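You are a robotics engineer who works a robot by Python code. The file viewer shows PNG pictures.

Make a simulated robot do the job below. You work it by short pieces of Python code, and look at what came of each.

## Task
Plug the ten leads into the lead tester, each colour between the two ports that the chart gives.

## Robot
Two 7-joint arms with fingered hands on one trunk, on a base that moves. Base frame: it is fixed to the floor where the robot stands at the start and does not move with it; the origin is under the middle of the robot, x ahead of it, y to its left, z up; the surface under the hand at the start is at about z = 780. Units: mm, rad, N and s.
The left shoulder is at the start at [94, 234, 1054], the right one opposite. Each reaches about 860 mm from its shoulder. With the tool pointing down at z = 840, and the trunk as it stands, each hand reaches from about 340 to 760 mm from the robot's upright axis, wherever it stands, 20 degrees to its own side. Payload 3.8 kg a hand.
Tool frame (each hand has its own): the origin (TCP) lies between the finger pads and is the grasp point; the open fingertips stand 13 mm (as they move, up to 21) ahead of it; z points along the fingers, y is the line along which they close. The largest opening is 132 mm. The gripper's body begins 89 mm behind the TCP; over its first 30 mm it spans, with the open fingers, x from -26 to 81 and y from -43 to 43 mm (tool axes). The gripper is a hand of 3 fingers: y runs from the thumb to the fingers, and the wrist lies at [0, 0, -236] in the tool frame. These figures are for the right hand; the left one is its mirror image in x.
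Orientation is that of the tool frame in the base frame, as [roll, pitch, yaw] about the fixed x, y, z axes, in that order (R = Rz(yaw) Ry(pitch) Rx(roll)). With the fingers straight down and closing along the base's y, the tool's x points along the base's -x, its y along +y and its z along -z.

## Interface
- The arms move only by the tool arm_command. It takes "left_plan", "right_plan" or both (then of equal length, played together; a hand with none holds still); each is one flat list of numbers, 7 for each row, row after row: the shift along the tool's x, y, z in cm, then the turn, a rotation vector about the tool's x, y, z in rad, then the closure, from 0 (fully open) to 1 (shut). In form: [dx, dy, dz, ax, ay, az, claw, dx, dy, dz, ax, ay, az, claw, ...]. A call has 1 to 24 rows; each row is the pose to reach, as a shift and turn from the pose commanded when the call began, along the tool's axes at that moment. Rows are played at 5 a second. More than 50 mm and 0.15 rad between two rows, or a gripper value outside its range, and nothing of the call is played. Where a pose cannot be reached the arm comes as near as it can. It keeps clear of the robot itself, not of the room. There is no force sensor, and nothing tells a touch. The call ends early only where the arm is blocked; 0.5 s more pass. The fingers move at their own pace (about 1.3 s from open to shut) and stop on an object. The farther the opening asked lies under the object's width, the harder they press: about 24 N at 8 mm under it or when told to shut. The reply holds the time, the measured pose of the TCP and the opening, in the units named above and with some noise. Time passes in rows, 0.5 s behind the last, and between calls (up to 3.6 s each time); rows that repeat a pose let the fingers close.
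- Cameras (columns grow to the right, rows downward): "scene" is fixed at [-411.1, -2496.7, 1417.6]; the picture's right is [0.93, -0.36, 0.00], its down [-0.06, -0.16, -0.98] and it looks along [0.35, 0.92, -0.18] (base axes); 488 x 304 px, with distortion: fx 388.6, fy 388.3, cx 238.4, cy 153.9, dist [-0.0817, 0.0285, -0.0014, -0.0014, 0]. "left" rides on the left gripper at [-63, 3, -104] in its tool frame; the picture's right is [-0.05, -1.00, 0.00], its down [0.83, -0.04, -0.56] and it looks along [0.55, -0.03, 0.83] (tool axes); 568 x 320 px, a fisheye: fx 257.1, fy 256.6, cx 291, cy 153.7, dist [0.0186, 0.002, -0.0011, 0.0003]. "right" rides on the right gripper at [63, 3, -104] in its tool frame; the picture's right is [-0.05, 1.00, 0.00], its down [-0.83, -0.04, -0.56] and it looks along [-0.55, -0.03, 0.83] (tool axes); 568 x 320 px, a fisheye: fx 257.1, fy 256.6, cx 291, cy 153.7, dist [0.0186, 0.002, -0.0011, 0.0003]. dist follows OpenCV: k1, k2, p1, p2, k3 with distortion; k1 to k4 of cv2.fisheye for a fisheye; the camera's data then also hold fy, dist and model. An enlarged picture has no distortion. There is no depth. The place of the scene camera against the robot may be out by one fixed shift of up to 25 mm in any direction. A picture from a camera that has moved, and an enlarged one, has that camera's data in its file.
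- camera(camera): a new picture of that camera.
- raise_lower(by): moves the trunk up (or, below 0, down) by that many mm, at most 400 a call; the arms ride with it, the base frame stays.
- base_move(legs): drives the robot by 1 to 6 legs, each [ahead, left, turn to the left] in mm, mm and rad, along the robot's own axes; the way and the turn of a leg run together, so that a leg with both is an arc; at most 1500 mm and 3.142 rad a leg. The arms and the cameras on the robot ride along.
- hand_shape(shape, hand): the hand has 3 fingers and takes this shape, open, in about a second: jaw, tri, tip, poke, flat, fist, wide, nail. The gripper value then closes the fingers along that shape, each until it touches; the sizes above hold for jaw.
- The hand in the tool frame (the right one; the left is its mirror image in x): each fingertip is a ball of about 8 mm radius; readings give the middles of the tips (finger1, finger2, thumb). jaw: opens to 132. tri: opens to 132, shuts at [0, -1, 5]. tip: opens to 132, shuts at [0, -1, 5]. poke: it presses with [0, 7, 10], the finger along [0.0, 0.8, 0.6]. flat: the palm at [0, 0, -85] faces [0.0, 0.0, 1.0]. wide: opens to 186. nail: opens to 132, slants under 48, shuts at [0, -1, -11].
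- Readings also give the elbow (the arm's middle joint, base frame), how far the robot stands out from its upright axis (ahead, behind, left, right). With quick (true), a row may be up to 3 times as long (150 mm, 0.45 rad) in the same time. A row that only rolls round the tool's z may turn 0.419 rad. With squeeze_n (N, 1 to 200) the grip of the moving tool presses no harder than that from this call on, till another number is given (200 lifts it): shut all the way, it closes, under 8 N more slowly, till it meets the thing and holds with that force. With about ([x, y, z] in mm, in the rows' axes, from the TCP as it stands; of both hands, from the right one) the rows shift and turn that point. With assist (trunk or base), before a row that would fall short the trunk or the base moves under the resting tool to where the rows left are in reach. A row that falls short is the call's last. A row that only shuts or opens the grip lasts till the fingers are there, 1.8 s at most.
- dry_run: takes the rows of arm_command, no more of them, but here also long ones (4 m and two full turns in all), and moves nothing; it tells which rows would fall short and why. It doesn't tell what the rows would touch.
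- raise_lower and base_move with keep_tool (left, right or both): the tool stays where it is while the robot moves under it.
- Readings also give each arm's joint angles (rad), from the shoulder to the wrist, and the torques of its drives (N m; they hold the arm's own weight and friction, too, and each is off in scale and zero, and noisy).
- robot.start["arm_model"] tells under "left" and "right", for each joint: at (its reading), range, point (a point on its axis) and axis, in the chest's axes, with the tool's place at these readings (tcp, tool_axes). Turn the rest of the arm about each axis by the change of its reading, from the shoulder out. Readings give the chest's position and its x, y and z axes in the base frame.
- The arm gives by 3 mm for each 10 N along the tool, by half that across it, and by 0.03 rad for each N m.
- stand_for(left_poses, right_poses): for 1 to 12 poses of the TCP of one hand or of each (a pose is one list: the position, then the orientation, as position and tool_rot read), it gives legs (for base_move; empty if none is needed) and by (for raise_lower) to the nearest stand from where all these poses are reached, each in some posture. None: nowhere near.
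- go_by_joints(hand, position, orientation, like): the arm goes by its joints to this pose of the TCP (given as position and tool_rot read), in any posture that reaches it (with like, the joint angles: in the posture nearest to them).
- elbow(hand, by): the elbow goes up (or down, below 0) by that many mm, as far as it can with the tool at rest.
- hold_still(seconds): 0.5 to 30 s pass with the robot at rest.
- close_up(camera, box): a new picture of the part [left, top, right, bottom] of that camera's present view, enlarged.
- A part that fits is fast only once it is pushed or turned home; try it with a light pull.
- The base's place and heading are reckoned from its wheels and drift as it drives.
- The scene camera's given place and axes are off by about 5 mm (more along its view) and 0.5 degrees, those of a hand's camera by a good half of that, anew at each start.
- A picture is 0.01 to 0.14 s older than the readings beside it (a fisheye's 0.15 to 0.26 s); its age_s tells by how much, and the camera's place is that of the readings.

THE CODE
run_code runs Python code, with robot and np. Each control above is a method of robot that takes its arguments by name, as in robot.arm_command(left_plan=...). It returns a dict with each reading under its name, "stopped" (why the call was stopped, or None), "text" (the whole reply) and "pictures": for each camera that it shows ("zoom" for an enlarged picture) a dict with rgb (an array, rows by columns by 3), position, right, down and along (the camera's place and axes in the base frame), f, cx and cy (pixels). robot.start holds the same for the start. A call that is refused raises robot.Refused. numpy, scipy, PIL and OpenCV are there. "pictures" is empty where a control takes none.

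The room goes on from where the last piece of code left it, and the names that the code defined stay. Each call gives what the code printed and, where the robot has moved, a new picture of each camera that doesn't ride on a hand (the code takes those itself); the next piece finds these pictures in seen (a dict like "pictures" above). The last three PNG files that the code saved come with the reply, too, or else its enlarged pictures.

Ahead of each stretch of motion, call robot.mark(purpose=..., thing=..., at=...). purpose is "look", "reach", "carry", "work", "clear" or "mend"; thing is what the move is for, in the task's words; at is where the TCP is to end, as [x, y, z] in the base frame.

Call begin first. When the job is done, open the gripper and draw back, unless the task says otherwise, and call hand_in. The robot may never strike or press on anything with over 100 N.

Request:
begin()

```text
The code runs in /workdir/runs/start0.
time: 0.0
left_position: [412.7, 152.0, 1001.9]
left_tool_rot: [3.141, 0.0, -3.141]
left_width: 131.9
left_shape: jaw
left_fingertips: [[-12.6, 73.4, 5.2], [12.5, 73.6, 4.8], [0.9, -74.6, 4.5]]
left_joint angles: [1.99, 1.134, -0.775, 2.033, -1.194, 1.986, -0.106]
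left_joint torques: [14.57, 4.36, 4.09, -2.34, -0.04, 0.24, 0.05]
left_elbow: [357.2, 418.2, 1108.6]
right_position: [462.6, -205.6, 1002.5]
right_tool_rot: [3.141, 0.002, 3.14]
right_width: 131.8
right_shape: jaw
right_fingertips: [[12.4, 74.4, 4.7], [-11.8, 74.0, 5.1], [0.2, -75.2, 3.5]]
right_joint angles: [1.937, 1.232, -0.778, 1.88, -1.285, 2.011, 2.758]
right_joint torques: [14.0, 3.41, 7.04, -0.2, 0.03, 0.23, 0.1]
right_elbow: [335.3, -441.2, 1102.9]
trunk travel left (down, up): [-350.0, 132.0]
robot x, y, heading: [0.1, -3.1, 0.0]
stands out: [510.0, 280.0, 489.0, 516.0]
chest position: [47.0, 0.2, 1048.7]
chest axes: [[0.874, 0.0, -0.4859], [0.0, 1.0, 0.0], [0.4859, 0.0, 0.874]]
at 0 s; pictures: scene
```

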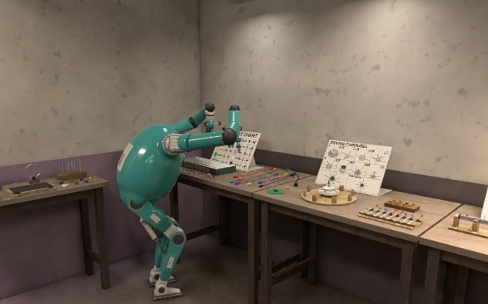

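```python
from PIL import Image
import numpy as np
print(robot.start.keys())
print(robot.start['arm_model'])
def save(p,name,scale=1):
    im=Image.fromarray(np.asarray(p['rgb']).astype(np.uint8))
    if scale!=1: im=im.resize((int(im.width*scale),int(im.height*scale)),Image.LANCZOS)
    im.save(name)
L=robot.camera(camera='left'); R=robot.camera(camera='right')
z=robot.close_up(camera='scene',box=[170,110,320,204])
print(L['text']); print({k:v for k,v in L['pictures']['left'].items() if k!='rgb'})
print({k:v for k,v in z['pictures']['zoom'].items() if k!='rgb'}, z['pictures']['zoom']['rgb'].shape)
save(L['pictures']['left'],'l.png',2);save(R['pictures']['right'],'r.png',2);save(z['pictures']['zoom'],'z.png',1)
```

```text
dict_keys(['stopped', 'text', 'time', 'left_position', 'left_tool_rot', 'left_width', 'left_shape', 'left_fingertips', 'left_joint angles', 'left_joint torques', 'left_elbow', 'right_position', 'right_tool_rot', 'right_width', 'right_shape', 'right_fingertips', 'right_joint angles', 'right_joint torques', 'right_elbow', 'trunk travel left (down, up)', 'robot x, y, heading', 'stands out', 'chest position', 'chest axes', 'pictures', 'arm_model'])
{'left': {'at': [1.98968, 1.13481, -0.7744, 2.03401, -1.19363, 1.98549, -0.10612], 'range': [[-1.15192, 2.96706], [-0.40143, 2.56563], [-2.56563, 2.56563], [0.03491, 2.51327], [-2.86234, 2.86234], [-2.00713, 2.00713], [-3.00197, 3.00197]], 'point': [[20.0, 173.9, 0.0], [38.6, 234.4, 27.4], [98.0, 295.1, 73.8], [241.8, 415.9, 202.4], [249.9, 336.6, 262.3], [227.5, 152.4, 343.2], [254.3, 152.4, 295.1]], 'axis': [[0.0, -0.9553, -0.2955], [-0.4067, -0.27, 0.8728], [-0.6133, -0.6274, -0.4798], [0.7684, -0.3333, -0.5463], [0.1105, 0.9099, -0.3998], [0.869, 0.1068, 0.4831], [-0.4859, 0.0003, 0.874]], 'slides': [False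, False, False, False, False, False, False], 'tcp': [342.4, 152.4, 136.6], 'tool_axes': [[-0.874, -0.0008, -0.4859], [-0.0006, 1.0, -0.0006], [0.4859, -0.0003, -0.874]]}, 'right': {'at': [1.93662, 1.23168, -0.77842, 1.88024, -1.28543, 2.00992, 2.75727], 'range': [[-1.15192, 2.96706], [-0.40143, 2.56563], [-2.56563, 2.56563], [0.03491, 2.51327], [-2.86234, 2.86234], [-2.00713, 2.00713], [-3.00197, 3.00197]], 'point': [[20.0, -173.9, 0.0], [39.1, -234.7, 26.5], [92.9, -302.8, 69.1], [226.7, -442.2, 189.5], [253.3, -376.2, 259.3], [271.3, -206.3, 367.8], [298.2, -206.4, 319.8]], 'axis': [[0.0, -0.9553, 0.2955], [0.3577, -0.276, -0.8921], [0.5571, -0.7037, 0.441], [-0.7848, -0.2724, 0.5567], [0.0891, 0.8393, 0.5363], [-0.8094, 0.3748, -0.452], [0.4875, -0.0003, -0.8731]], 'slides': [False, False, False, False, False, False, False], 'tcp': [386.6, -206.4, 161.5], 'tool_axes': [[-0.8731, -0.0001, -0.4875], [0.0, 1.0, -0.0003], [0.4875, -0.0003, -0.8731]]}}
taken
{'position': array([ 475.9,  155.5, 1106. ]), 'right': array([ 5.280e-02, -9.986e-01,  9.000e-04]), 'down': array([-0.8297, -0.0434,  0.5566]), 'along': array([-0.5557, -0.0301, -0.8308]), 'f': 257.1, 'cx': 291.0, 'cy': 153.7, 'fy': 256.6, 'dist': array([ 0.0186,  0.002 , -0.0011,  0.0003]), 'model': 'fisheye', 'age_s': 0.191}
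{'position': array([ -411.1, -2496.7,  1417.6]), 'right': array([ 0.9332, -0.3594,  0.    ]), 'down': array([-0.0633, -0.1645, -0.9843]), 'along': array([ 0.3538,  0.9186, -0.1762]), 'f': 1258.0, 'cx': 222.0, 'cy': 143.7, 'age_s': 0.099} (308, 488, 3)
at 0 s; pictures: l.png, r.png, z.png
```

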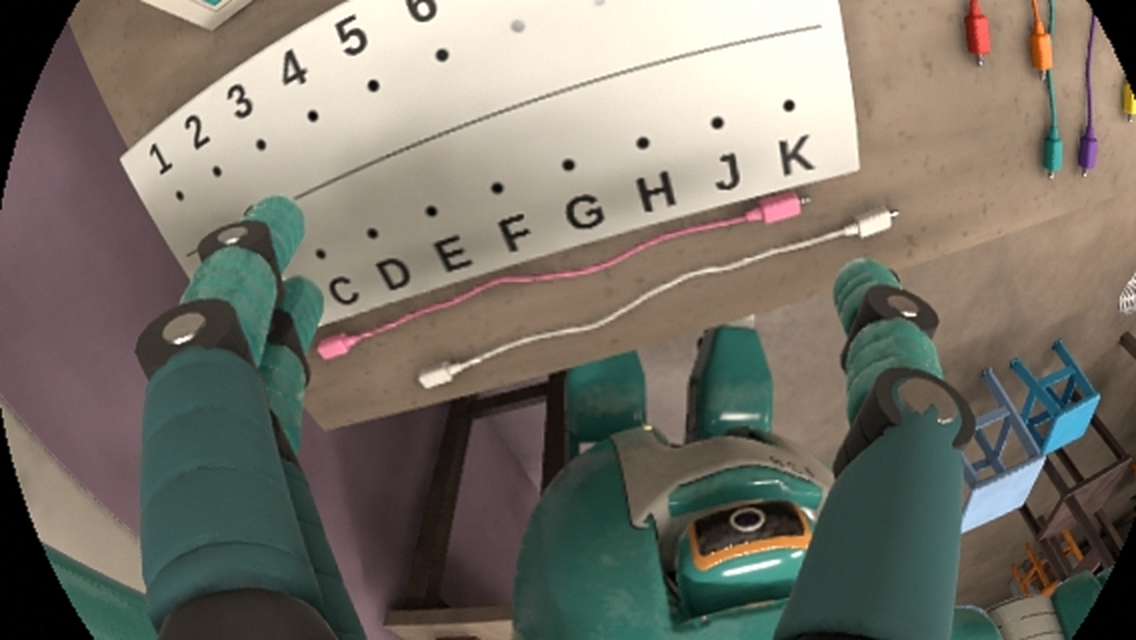

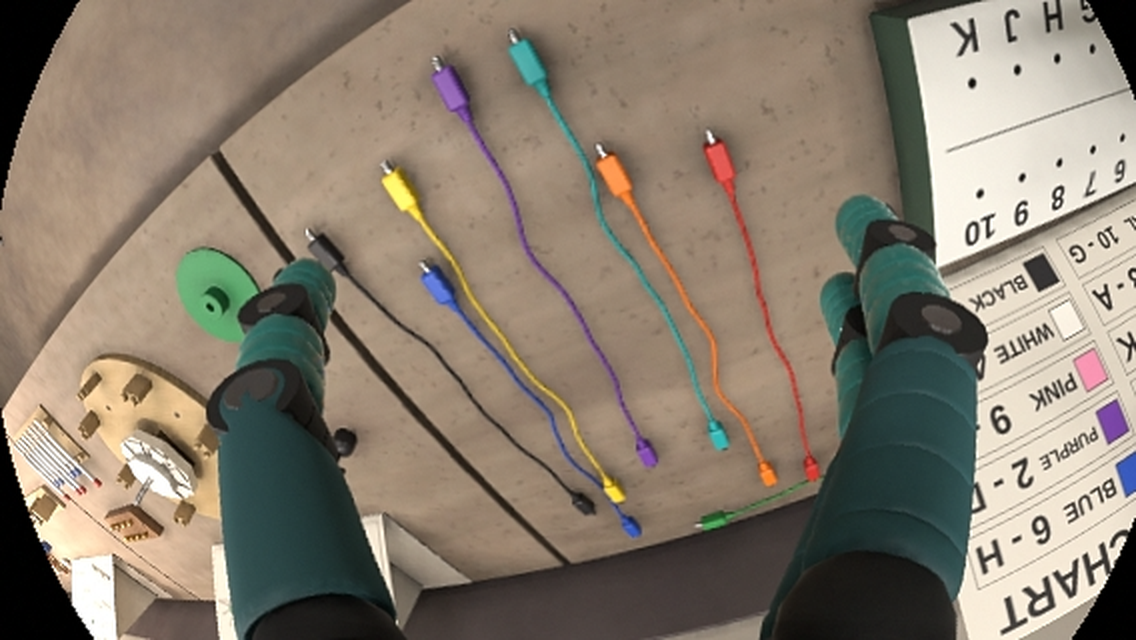

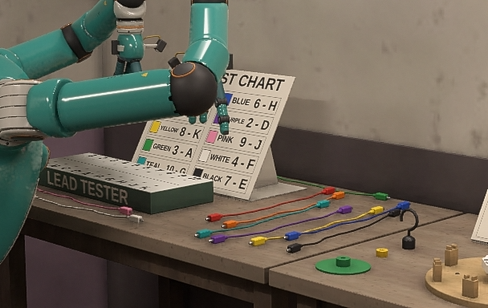

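```python
z1=robot.close_up(camera='scene',box=[205,125,270,175])
z2=robot.close_up(camera='right',box=[420,80,568,320])
z3=robot.close_up(camera='right',box=[180,0,400,120])
save(z1['pictures']['zoom'],'z1.png',2);save(z2['pictures']['zoom'],'z2.png',2);save(z3['pictures']['zoom'],'z3.png',2)
for z in (z1,z2,z3): print({k:v for k,v in z['pictures']['zoom'].items() if k!='rgb'}, z['pictures']['zoom']['rgb'].shape)
```

```text
{'position': array([ -411.1, -2496.7,  1417.6]), 'right': array([ 0.9332, -0.3594,  0.    ]), 'down': array([-0.0633, -0.1645, -0.9843]), 'along': array([ 0.3538,  0.9186, -0.1762]), 'f': 2391.8, 'cx': 249.4, 'cy': 178.2, 'age_s': 0.099} (308, 488, 3)
{'position': array([ 401. , -202.9, 1106.9]), 'right': array([5.230e-02, 9.987e-01, 1.000e-04]), 'down': array([ 0.8296, -0.0435,  0.5567]), 'along': array([ 0.5559, -0.029 , -0.8307]), 'f': 215.4, 'cx': 106.0, 'cy': 106.0, 'age_s': 0.217} (568, 568, 3)
{'position': array([ 401. , -202.9, 1106.9]), 'right': array([5.230e-02, 9.987e-01, 1.000e-04]), 'down': array([ 0.8296, -0.0435,  0.5567]), 'along': array([ 0.5559, -0.029 , -0.8307]), 'f': 547.5, 'cx': 286.8, 'cy': 518.9, 'age_s': 0.217} (568, 568, 3)
at 0 s; pictures: z1.png, z2.png, z3.png
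```

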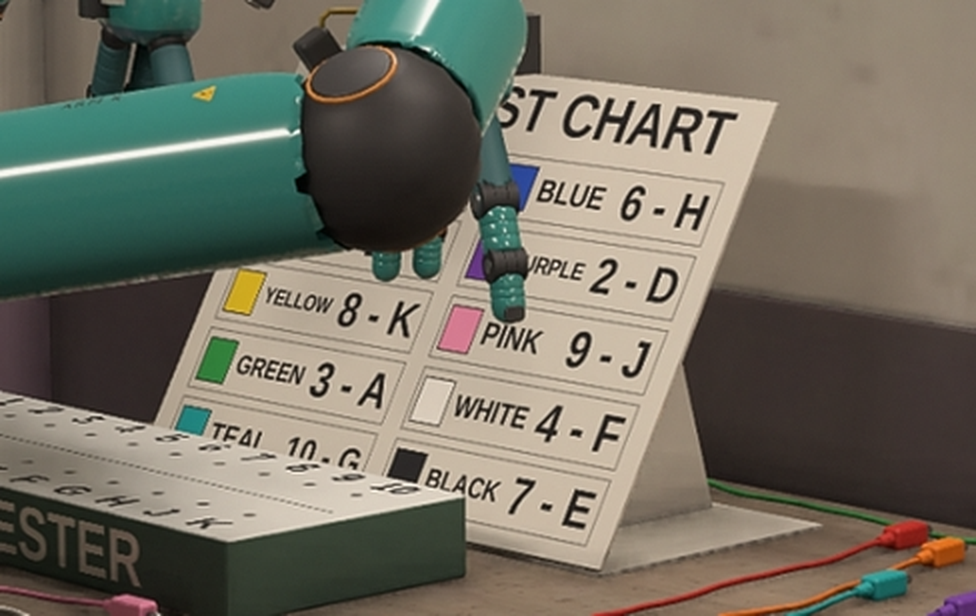

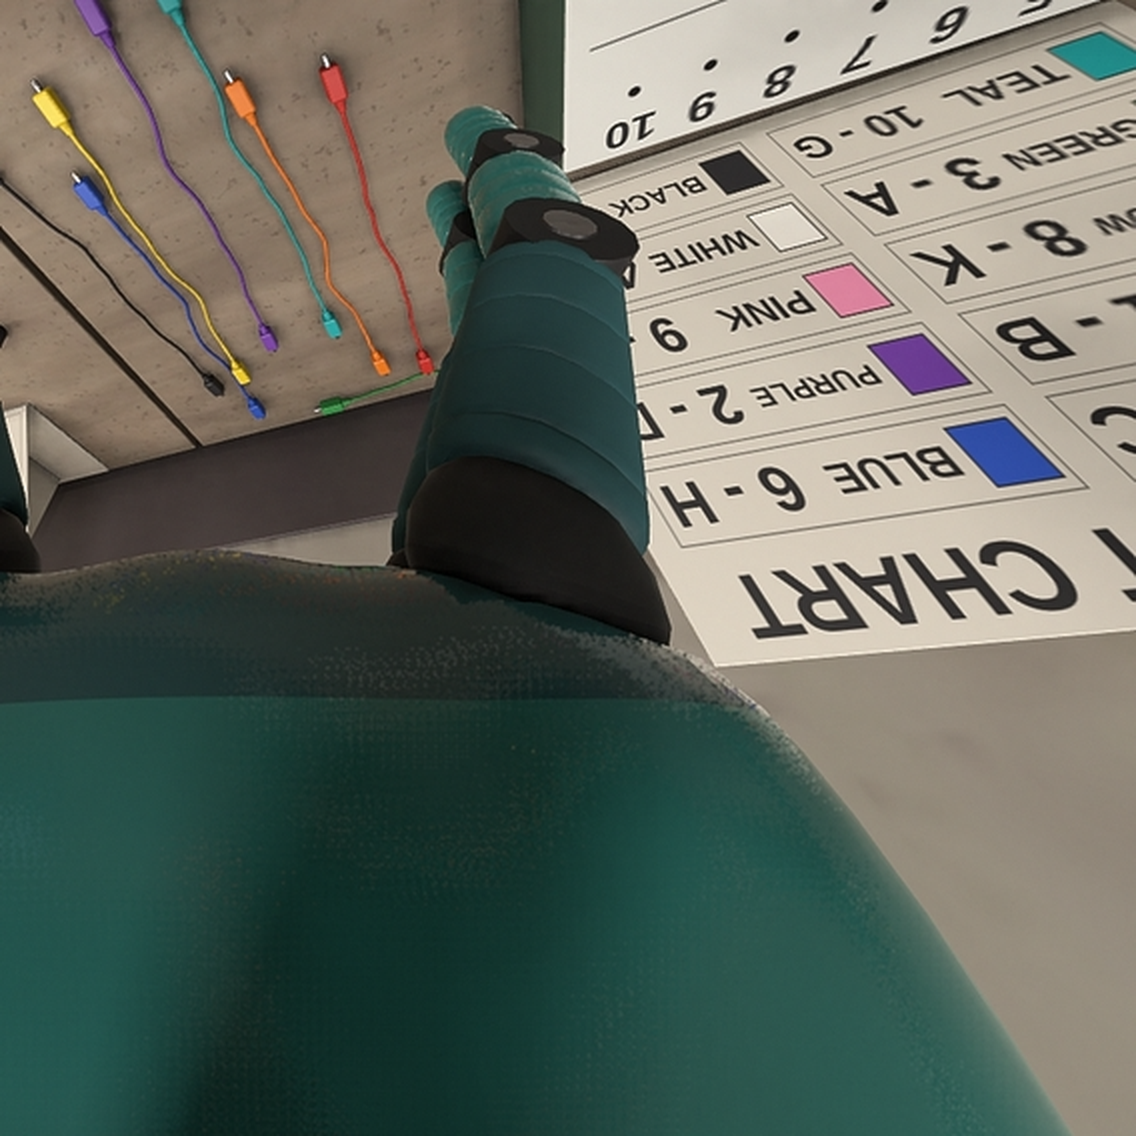

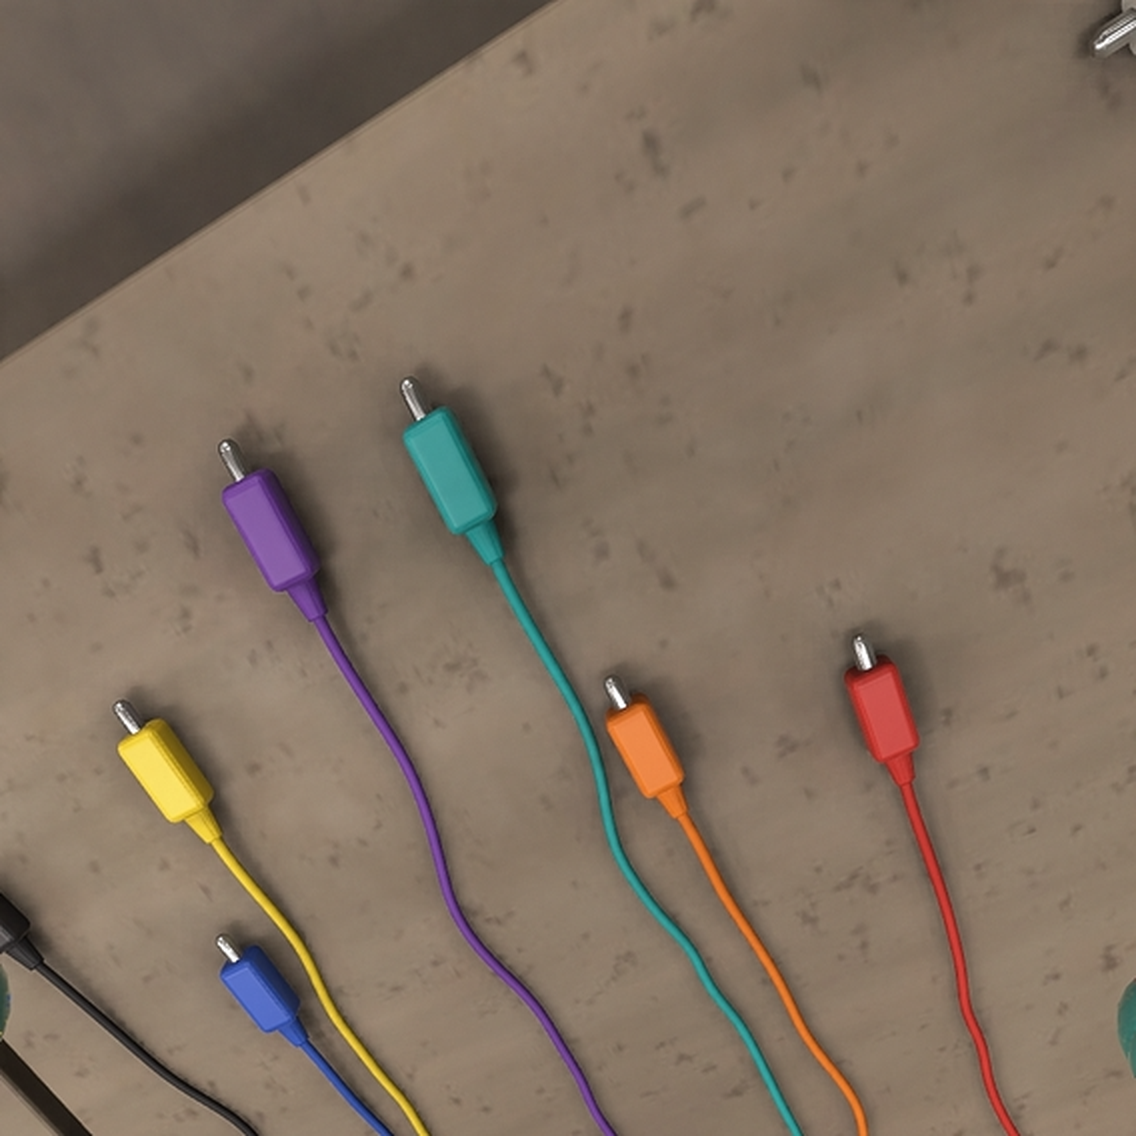

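```python
import cv2
from scipy.spatial.transform import Rotation as Rot
def ray(p,u,v):
    x=(u-p['cx'])/p['f']; y=(v-p['cy'])/p.get('fy',p['f'])
    if p.get('model')=='fisheye':
        td=np.hypot(x,y); k=p['dist']; t=td
        for _ in range(20): t=td/(1+k[0]*t**2+k[1]*t**4+k[2]*t**6+k[3]*t**8)
        s=np.sin(t)/max(td,1e-9); d=np.array([x*s,y*s,np.cos(t)])
    elif 'dist' in p:
        q=cv2.undistortPoints(np.array([[[u,v]]],float),np.array([[p['f'],0,p['cx']],[0,p['fy'],p['cy']],[0,0,1]]),np.array(p['dist']))[0,0]
        d=np.array([q[0],q[1],1.])
    else: d=np.array([x,y,1.])
    d=d[0]*np.array(p['right'])+d[1]*np.array(p['down'])+d[2]*np.array(p['along'])
    return d/np.linalg.norm(d)
def onz(p,u,v,z):
    d=ray(p,u,v); o=np.array(p['position']); return o+d*(z-o[2])/d[2]
def proj(p,P):
    P=np.asarray(P,float); Q=P-np.array(p['position'])
    x=Q@np.array(p['right']); y=Q@np.array(p['down']); z=Q@np.array(p['along'])
    if p.get('model')=='fisheye':
        r=np.hypot(x,y); t=np.arctan2(r,z); k=p['dist']; td=t*(1+k[0]*t**2+k[1]*t**4+k[2]*t**6+k[3]*t**8)
        s=td/np.maximum(r,1e-9); a,b=x*s,y*s
    else:
        zz=np.where(z>1e-3,z,1e-3); a,b=x/zz,y/zz
        if 'dist' in p:
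            k=p['dist']; r2=a*a+b*b; c=1+k[0]*r2+k[1]*r2**2+k[4]*r2**3
            a,b=a*c+2*k[2]*a*b+k[3]*(r2+2*a*a), b*c+k[2]*(r2+2*b*b)+2*k[3]*a*b
    return np.stack([p['cx']+p['f']*a,p['cy']+p.get('fy',p['f'])*b],-1)
def tri(obs):
    A=np.zeros((3,3));b=np.zeros(3)
    for p,u,v in obs:
        d=ray(p,u,v);M=np.eye(3)-np.outer(d,d);A+=M;b+=M@np.array(p['position'])
    X=np.linalg.solve(A,b)
    return X,[np.round(np.linalg.norm(np.cross(X-np.array(p['position']),ray(p,u,v))),1) for p,u,v in obs]
def zoom(cam,box):
    return robot.close_up(camera=cam,box=[int(round(b)) for b in box])['pictures']['zoom']
def ortho(p,xr,yr,z,s=2,grid=50):
    xs=np.arange(xr[1],xr[0],-1/s); ys=np.arange(yr[1],yr[0],-1/s)
    X,Y=np.meshgrid(xs,ys,indexing='ij'); P=np.stack([X,Y,np.full_like(X,z)],-1)
    uv=proj(p,P).astype(np.float32)
    im=cv2.remap(np.asarray(p['rgb']).astype(np.uint8),uv[...,0],uv[...,1],cv2.INTER_CUBIC)
    if grid: im=addgrid(im,xr,yr,s,grid)
    return im
def addgrid(im,xr,yr,s,grid):
    im=im.copy(); ov=im.copy()
    for x in range(int(np.ceil(xr[0]/grid)*grid),int(xr[1])+1,grid):
        r=int(round((xr[1]-x)*s)); cv2.line(ov,(0,r),(im.shape[1],r),(0,255,255),1); cv2.putText(im,str(x),(2,r-2),0,0.4,(255,255,0),1)
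    for y in range(int(np.ceil(yr[0]/grid)*grid),int(yr[1])+1,grid):
        c=int(round((yr[1]-y)*s)); cv2.line(ov,(c,0),(c,im.shape[0]),(0,255,255),1); cv2.putText(im,str(y),(c+2,12),0,0.4,(255,255,0),1)
    return cv2.addWeighted(im,0.75,ov,0.25,0)
L0=L['pictures']['left'];R0=R['pictures']['right']
Image.fromarray(ortho(R0,(200,950),(-650,250),787,1.3)).save('o1.png')
Image.fromarray(ortho(L0,(150,650),(-300,550),835,1.4)).save('o2.png')
zc=zoom('right',[520,130,568,320]); save(zc,'z.png',2); print(zc['f'],zc['cx'],zc['cy'])
```

```text
247.4 37.3 37.3
at 0 s; pictures: o1.png, o2.png, z.png
```

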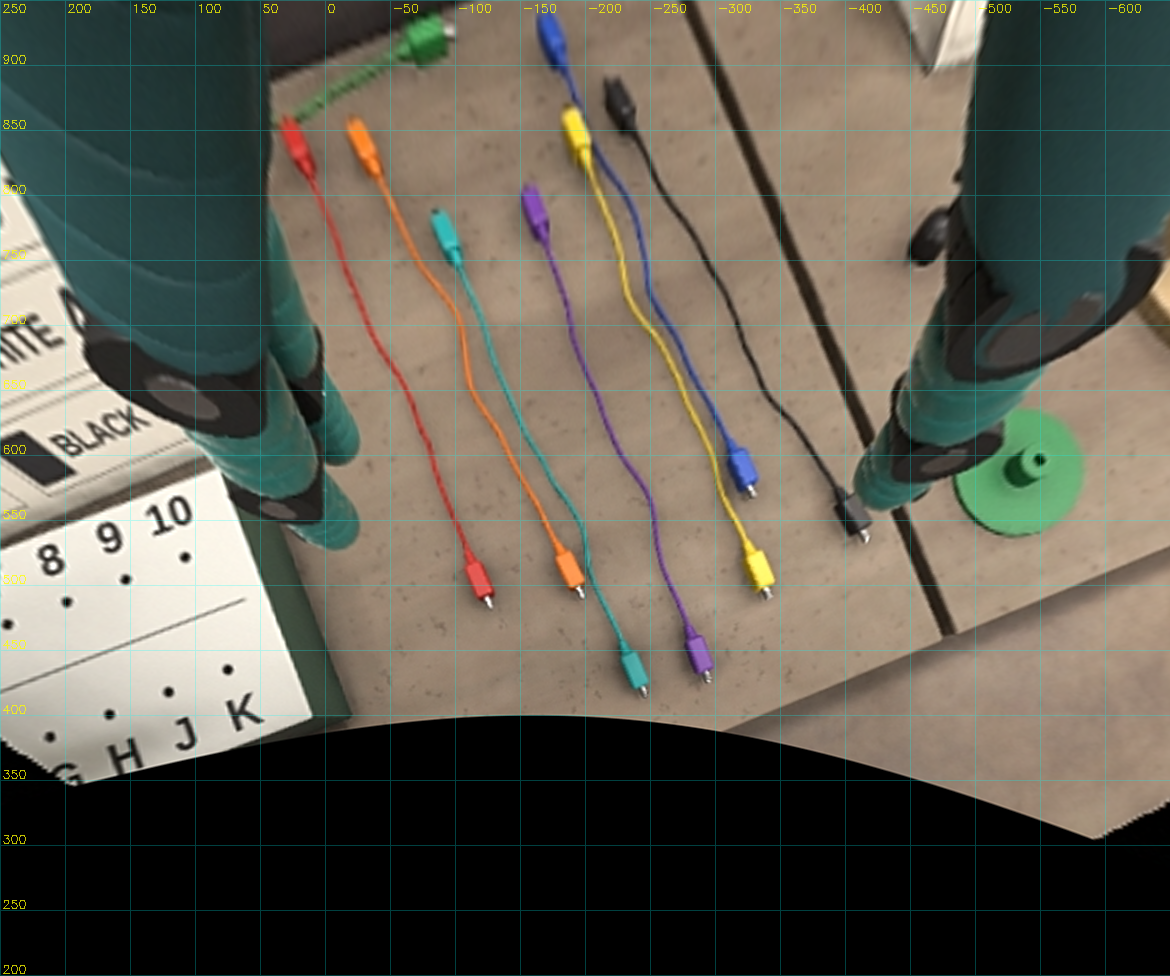

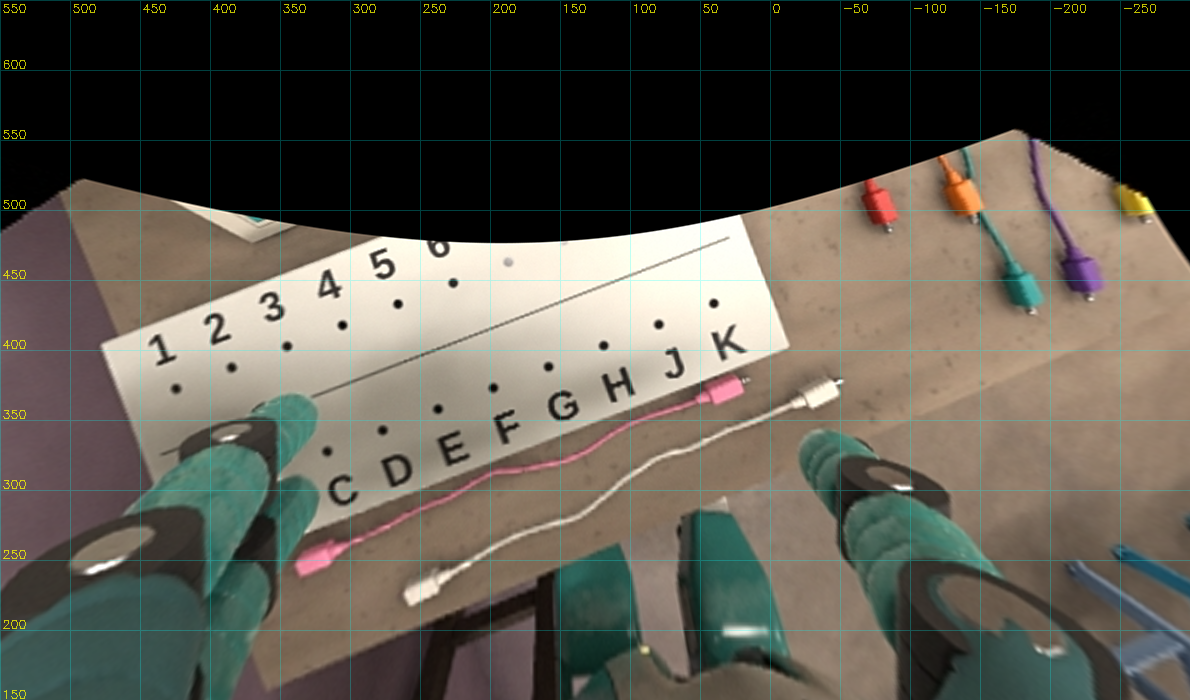

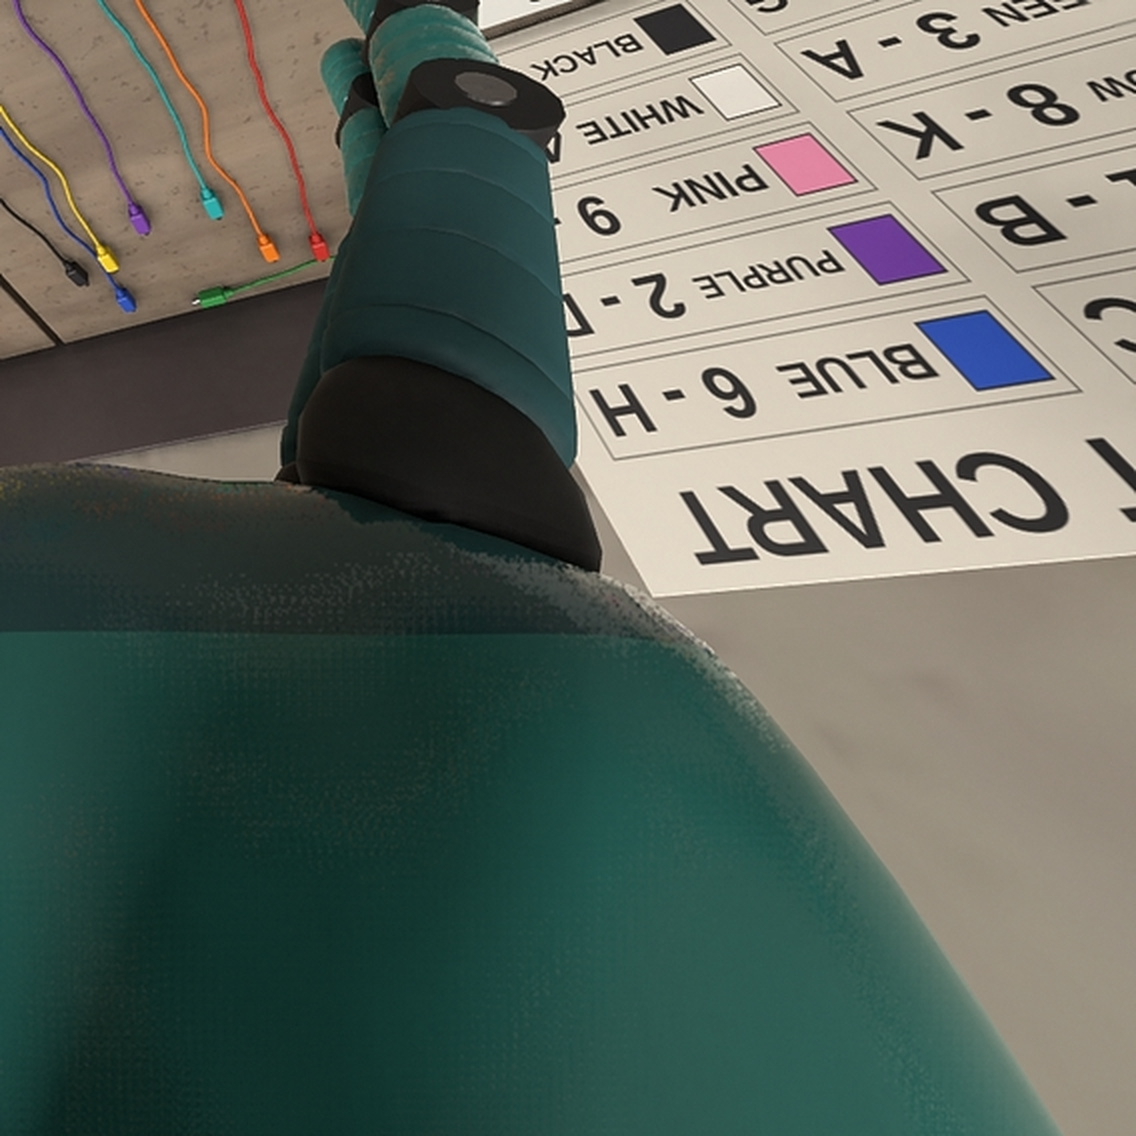

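```python
import time
za=zoom('left',[330,20,460,130]); zb=zoom('right',[430,0,568,138]); zc=zoom('right',[335,55,385,105])
save(za,'z1.png',1.5);save(zb,'z2.png',1.5);save(zc,'z3.png',1.5)
for z in (za,zb,zc): print(z['f'],z['cx'],z['cy'],z['rgb'].shape)
```

```text
812.1 -124.8 596.2 (568, 568, 3)
273.5 -18.6 586.3 (568, 568, 3)
2118.9 -326.8 936.5 (568, 568, 3)
at 0 s; pictures: z1.png, z2.png, z3.png
```

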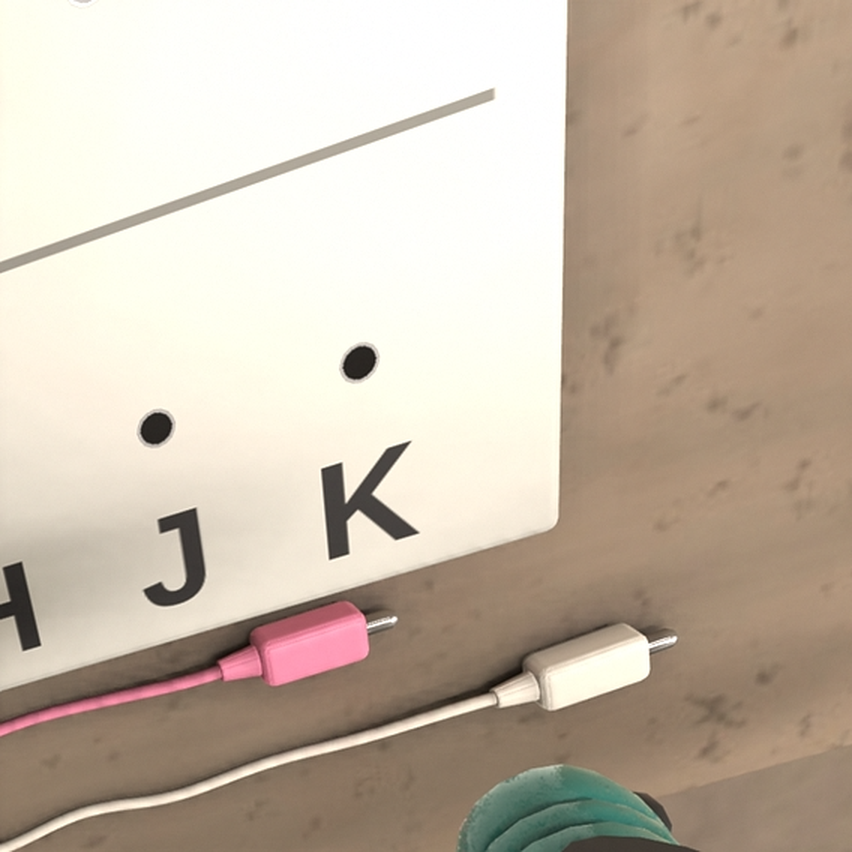

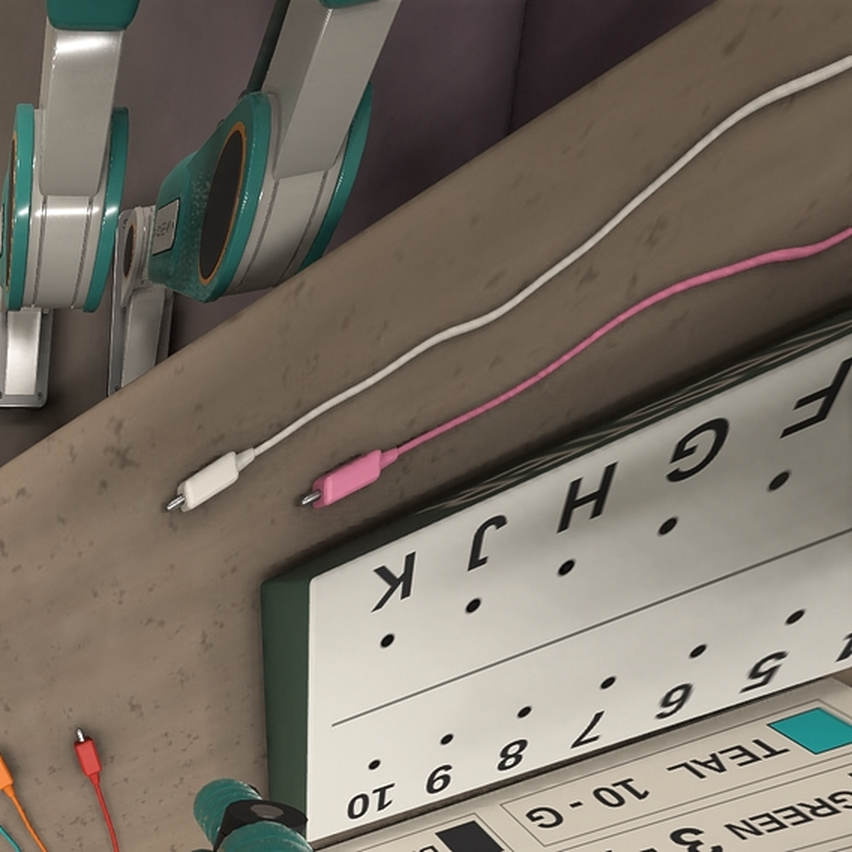

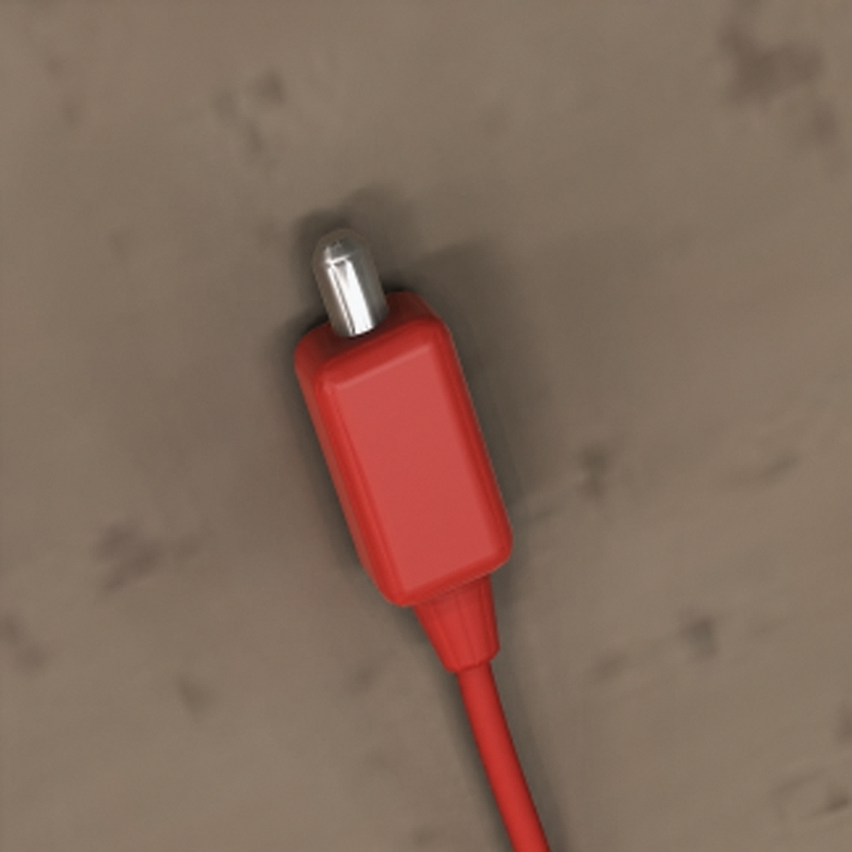

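```python
def blob(p,u,v,r=10,dark=True):
    g=np.asarray(p['rgb']).astype(float).mean(2)
    for _ in range(3):
        u0,v0=int(round(u)),int(round(v))
        w=g[max(v0-r,0):v0+r+1,max(u0-r,0):u0+r+1]
        bg=np.median(np.r_[w[0],w[-1],w[:,0],w[:,-1]]); lo=w.min()
        m=np.clip((bg-w)/(bg-lo+1e-6)-0.25,0,0.5)
        yy,xx=np.mgrid[max(v0-r,0):max(v0-r,0)+w.shape[0],max(u0-r,0):max(u0-r,0)+w.shape[1]]
        u,v=(m*xx).sum()/m.sum(),(m*yy).sum()/m.sum()
    return u,v
zd=zoom('left',[240,0,440,130])
save(zd,'z1.png',1.5)
hr={'K':(388,641),'J':(474,606),'H':(567,568),'G':(668,526),'F':(779,481),'10':(375,765),'9':(447,739),'8':(526,712),'7':(609,683),'6':(699,651),'5':(795,616)}
hr={k:blob(zb,u/1.5,v/1.5,9) for k,(u,v) in hr.items()}
hl={'K':(789,105),'J':(717,123),'H':(643,143),'G':(569,165),'F':(497,188),'6':(442,55),'5':(373,86),'E':(432,211),'D':(372,233),'C':(321,254),'4':(313,116),'3':(261,145),'2':(217,171),'1':(179,195)}
hl={k:blob(L0,u/2,v/2,5) for k,(u,v) in hl.items()}
for k in hr:
    if k in hl: print(k,tri([(zb,*hr[k]),(L0,*hl[k])]))
print('pinkpin',tri([(za,396/1.5,620/1.5),(zb,302/1.5,502/1.5)]),'whitepin',tri([(za,677/1.5,637/1.5),(zb,167/1.5,508/1.5)]))
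print('corner',tri([(za,558/1.5,528/1.5),(zb,310/1.5,579/1.5)]))
```

```text
K (array([431.83455673,  38.27821456, 829.53757597]), [np.float64(0.9), np.float64(0.9)])
J (array([416.6037532 ,  78.2025023 , 829.11464758]), [np.float64(0.7), np.float64(0.7)])
H (array([401.30814229, 118.3333372 , 828.6529104 ]), [np.float64(0.4), np.float64(0.4)])
G (array([386.00017525, 158.61338653, 828.20538196]), [np.float64(0.2), np.float64(0.2)])
F (array([370.64295547, 199.02290857, 827.86750451]), [np.float64(0.1), np.float64(0.1)])
6 (array([446.91246016, 228.77318399, 826.99487988]), [np.float64(0.4), np.float64(0.4)])
5 (array([431.60348738, 269.57764481, 826.44427289]), [np.float64(0.2), np.float64(0.2)])
pinkpin (array([361.82475613,  -9.979223  , 788.69680895]), [np.float64(0.0), np.float64(0.0)]) whitepin (array([360.97833773, -87.83308799, 789.79127404]), [np.float64(0.5), np.float64(0.5)])
corner (array([399.55837993, -18.31618166, 829.76709803]), [np.float64(0.5), np.float64(0.5)])
at 0 s; pictures: z1.png
```

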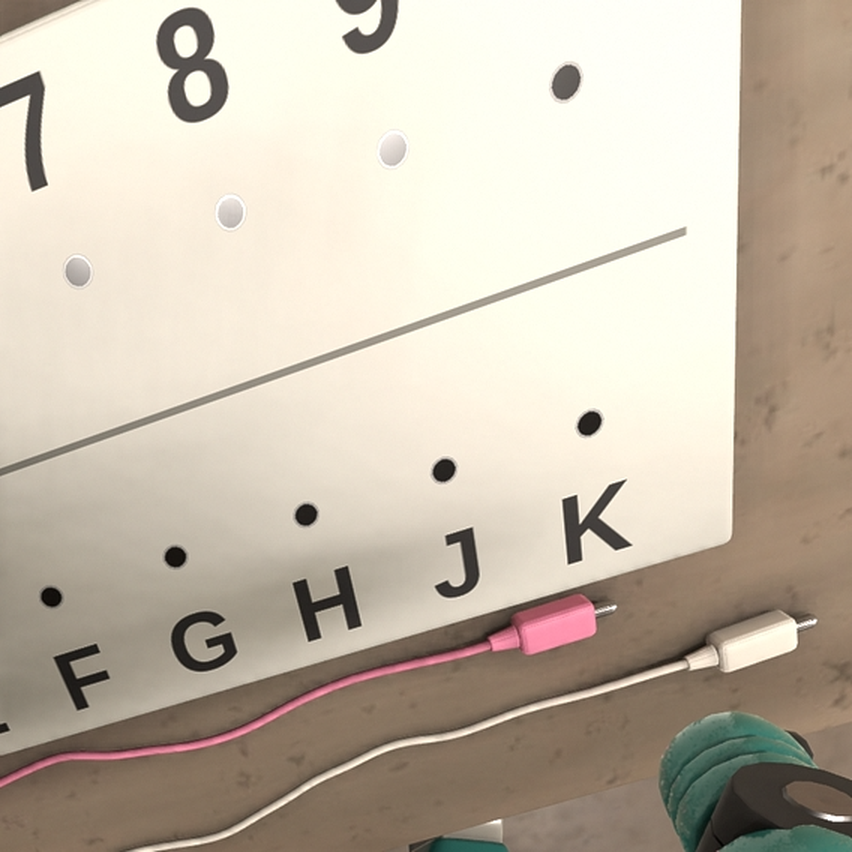

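```python
PHI=np.radians(20.9)
U=np.array([np.cos(PHI),np.sin(PHI),0]);V=np.array([-np.sin(PHI),np.cos(PHI),0]);Z=np.array([0,0,1.])
TB=np.stack([U,V,Z],1)   # table->base
def t2b(p): return TB@np.asarray(p,float)
def b2t(p): return TB.T@np.asarray(p,float)
def orthoT(ps,ur,vr,z,s=2,grid=50):
    us=np.arange(ur[1],ur[0],-1/s); vs=np.arange(vr[1],vr[0],-1/s)
    A,B=np.meshgrid(us,vs,indexing='ij'); P=np.stack([A,B,np.full_like(A,z)],-1)@TB.T
    out=np.zeros(A.shape+(3,),np.uint8)
    if isinstance(ps,dict): ps=[ps]
    for p in ps:
        uv=proj(p,P).astype(np.float32); h,w=p['rgb'].shape[:2]
        ok=(uv[...,0]>=0)&(uv[...,0]<w-1)&(uv[...,1]>=0)&(uv[...,1]<h-1)
        im=cv2.remap(np.asarray(p['rgb']).astype(np.uint8),uv[...,0],uv[...,1],cv2.INTER_CUBIC)
        out[ok]=im[ok]
    return addgrid(out,ur,vr,s,grid) if grid else out
zr=[zoom('right',b) for b in ([140,0,430,200],[270,170,430,290])]
Image.fromarray(orthoT([R0,zb]+zr,(230,900),(-700,100),788,1.5)).save('o1.png')
zl=[zoom('left',b) for b in ([50,0,250,220],[140,100,300,220])]
Image.fromarray(orthoT([L0]+zl+[zd],(230,680),(-350,400),829,1.5)).save('o2.png')
zs=zoom('scene',[170,125,300,205]); save(zs,'z1.png',2.4)
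```

```text
at 0 s; pictures: o1.png, o2.png, z1.png
```

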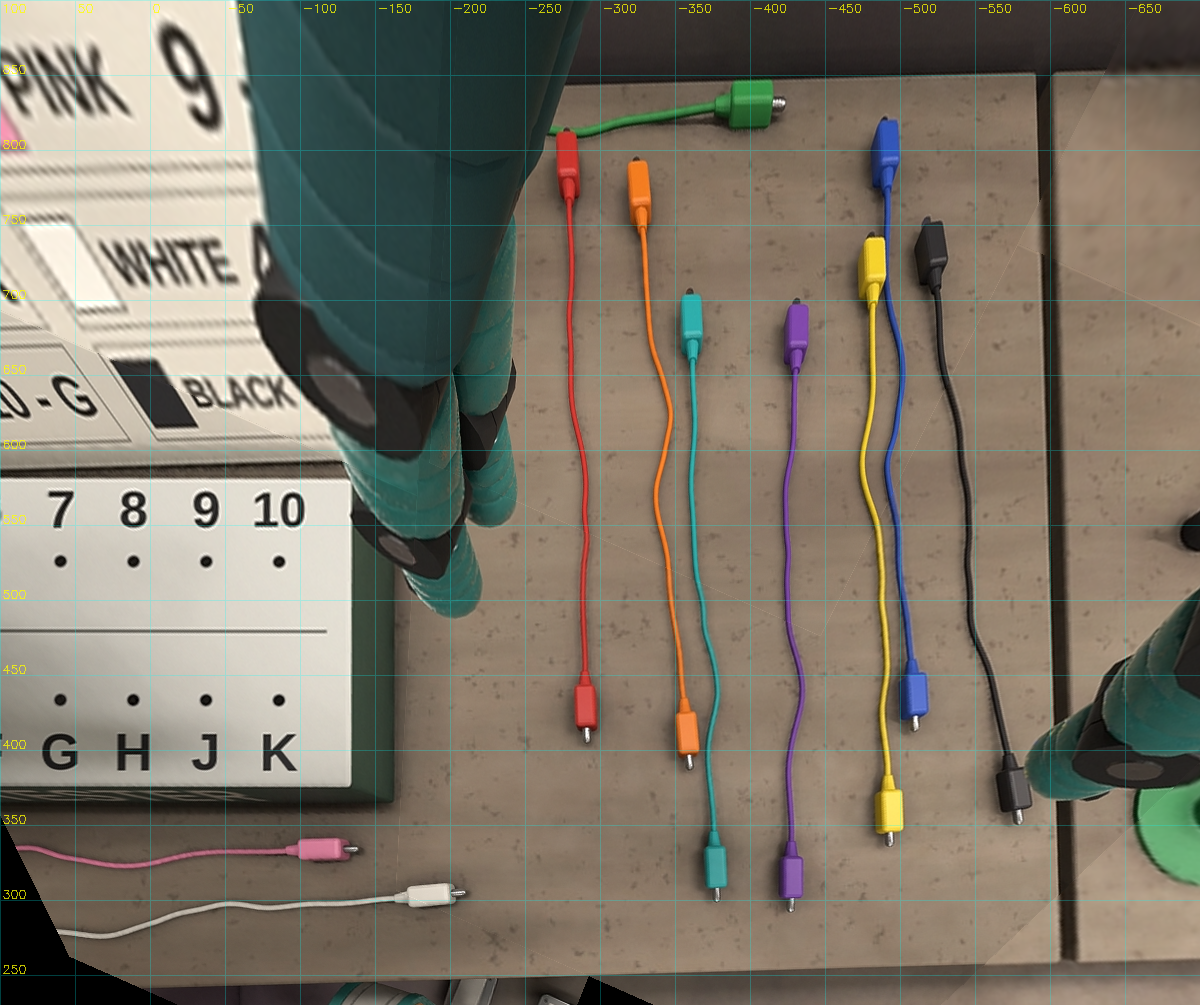

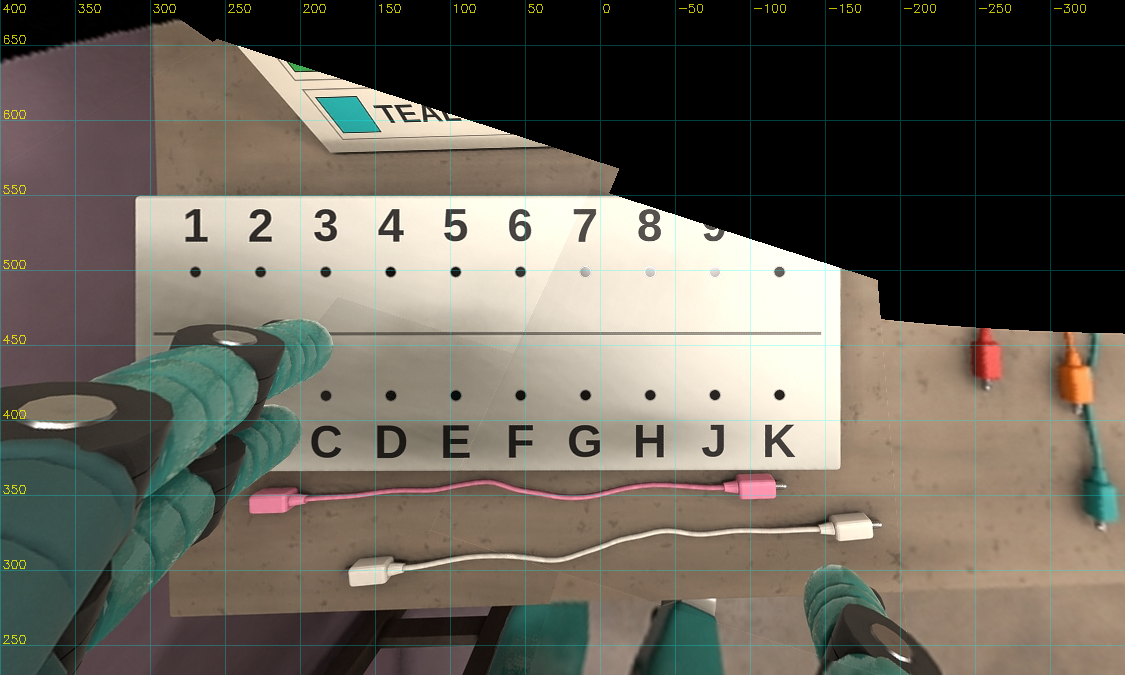

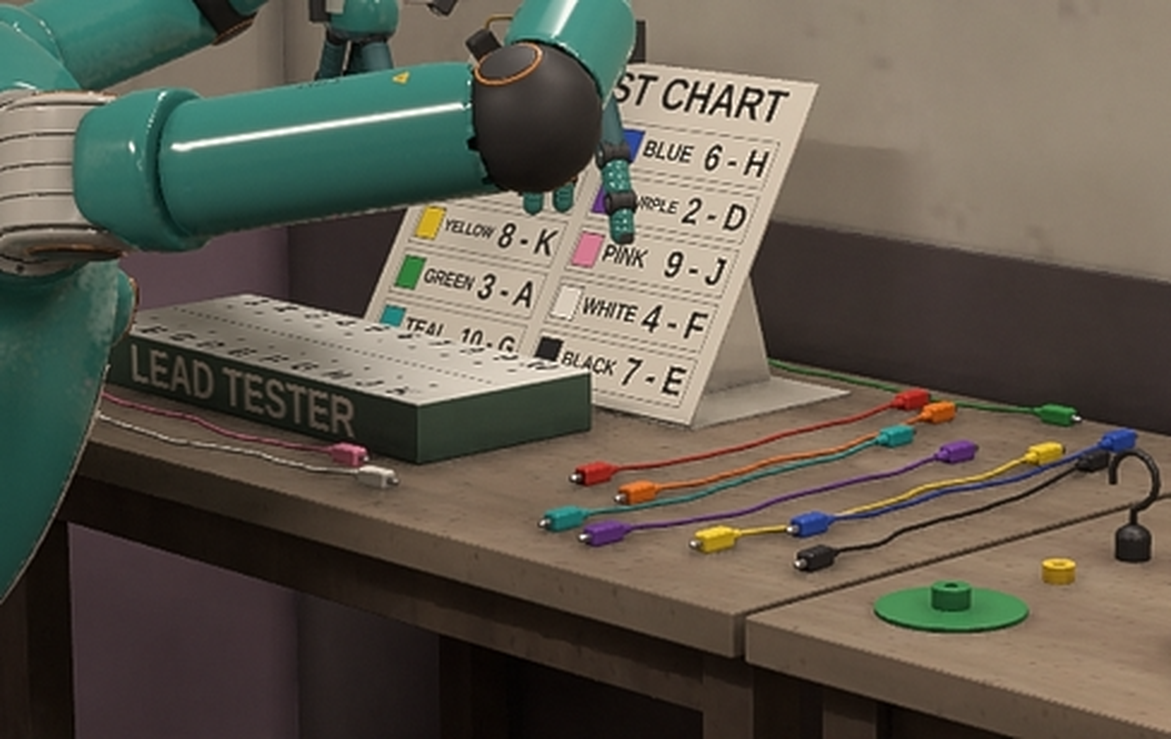

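```python
robot.mark(purpose='reach',thing='red lead plug',at=[462.6,-205.6,1002.5])
r=robot.hand_shape(shape='tip',hand='right')
print(r['text'])
p=robot.camera(camera='right')['pictures']['right']; save(p,'r.png',2)
```

```text
time: 0.9
left_position: [412.8, 152.0, 1002.0]
left_tool_rot: [3.141, 0.0, -3.139]
left_width: 131.9
left_shape: jaw
left_fingertips: [[-12.6, 73.4, 5.2], [12.5, 73.6, 4.8], [0.9, -74.6, 4.5]]
left_joint angles: [1.99, 1.134, -0.775, 2.033, -1.194, 1.986, -0.106]
left_joint torques: [14.54, 4.26, 4.21, -2.06, -0.06, 0.24, 0.04]
left_elbow: [357.2, 418.2, 1108.6]
right_position: [462.6, -205.6, 1002.5]
right_tool_rot: [3.141, 0.002, 3.14]
right_width: 131.8
right_shape: tip
right_fingertips: [[12.4, 74.4, 4.7], [-11.8, 74.0, 5.1], [0.2, -75.2, 3.5]]
right_joint angles: [1.937, 1.232, -0.778, 1.88, -1.286, 2.011, 2.758]
right_joint torques: [14.24, 3.02, 7.25, 0.01, 0.07, 0.24, 0.11]
right_elbow: [335.3, -441.2, 1102.9]
trunk travel left (down, up): [-350.0, 132.0]
robot x, y, heading: [0.1, -3.1, 0.0]
stands out: [510.0, 280.0, 489.0, 516.0]
chest position: [47.0, 0.2, 1048.7]
chest axes: [[0.874, 0.0, -0.4859], [0.0, 1.0, 0.0], [0.4859, 0.0, 0.874]]
at 1 s; pictures: scene, r.png
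```

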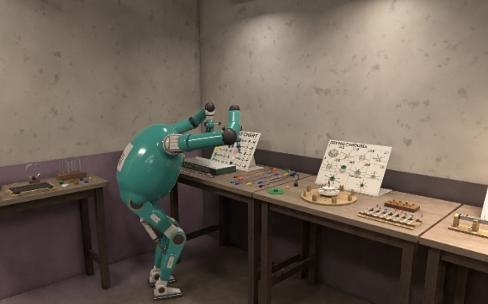

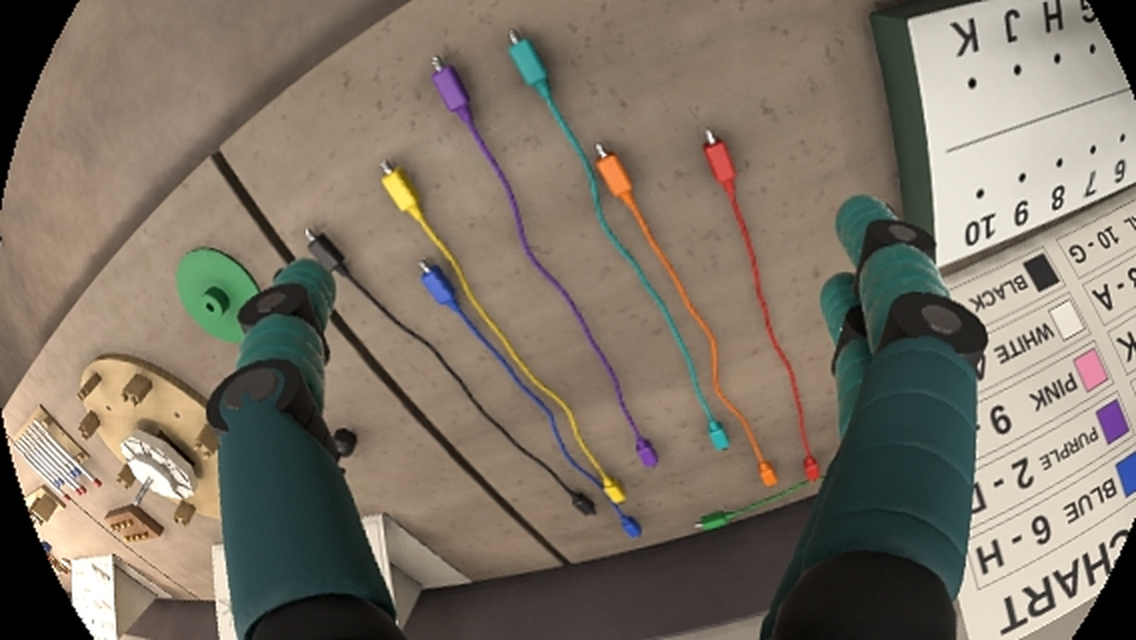

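```python
r=robot.arm_command(right_plan=[0,0,0,0,0,0,0.82])
print(r['right_width'],r['right_fingertips'],r['time'])
p=robot.camera(camera='right')['pictures']['right']; save(p,'r.png',2)
z=zoom('scene',[222,120,252,150]); save(z,'z1.png',2)
```

```text
22.0 [[11.6, 17.7, 4.9], [-12.6, 18.7, 5.4], [-0.3, -18.8, 2.9]] 3.4
at 3 s; pictures: scene, r.png, z1.png
```

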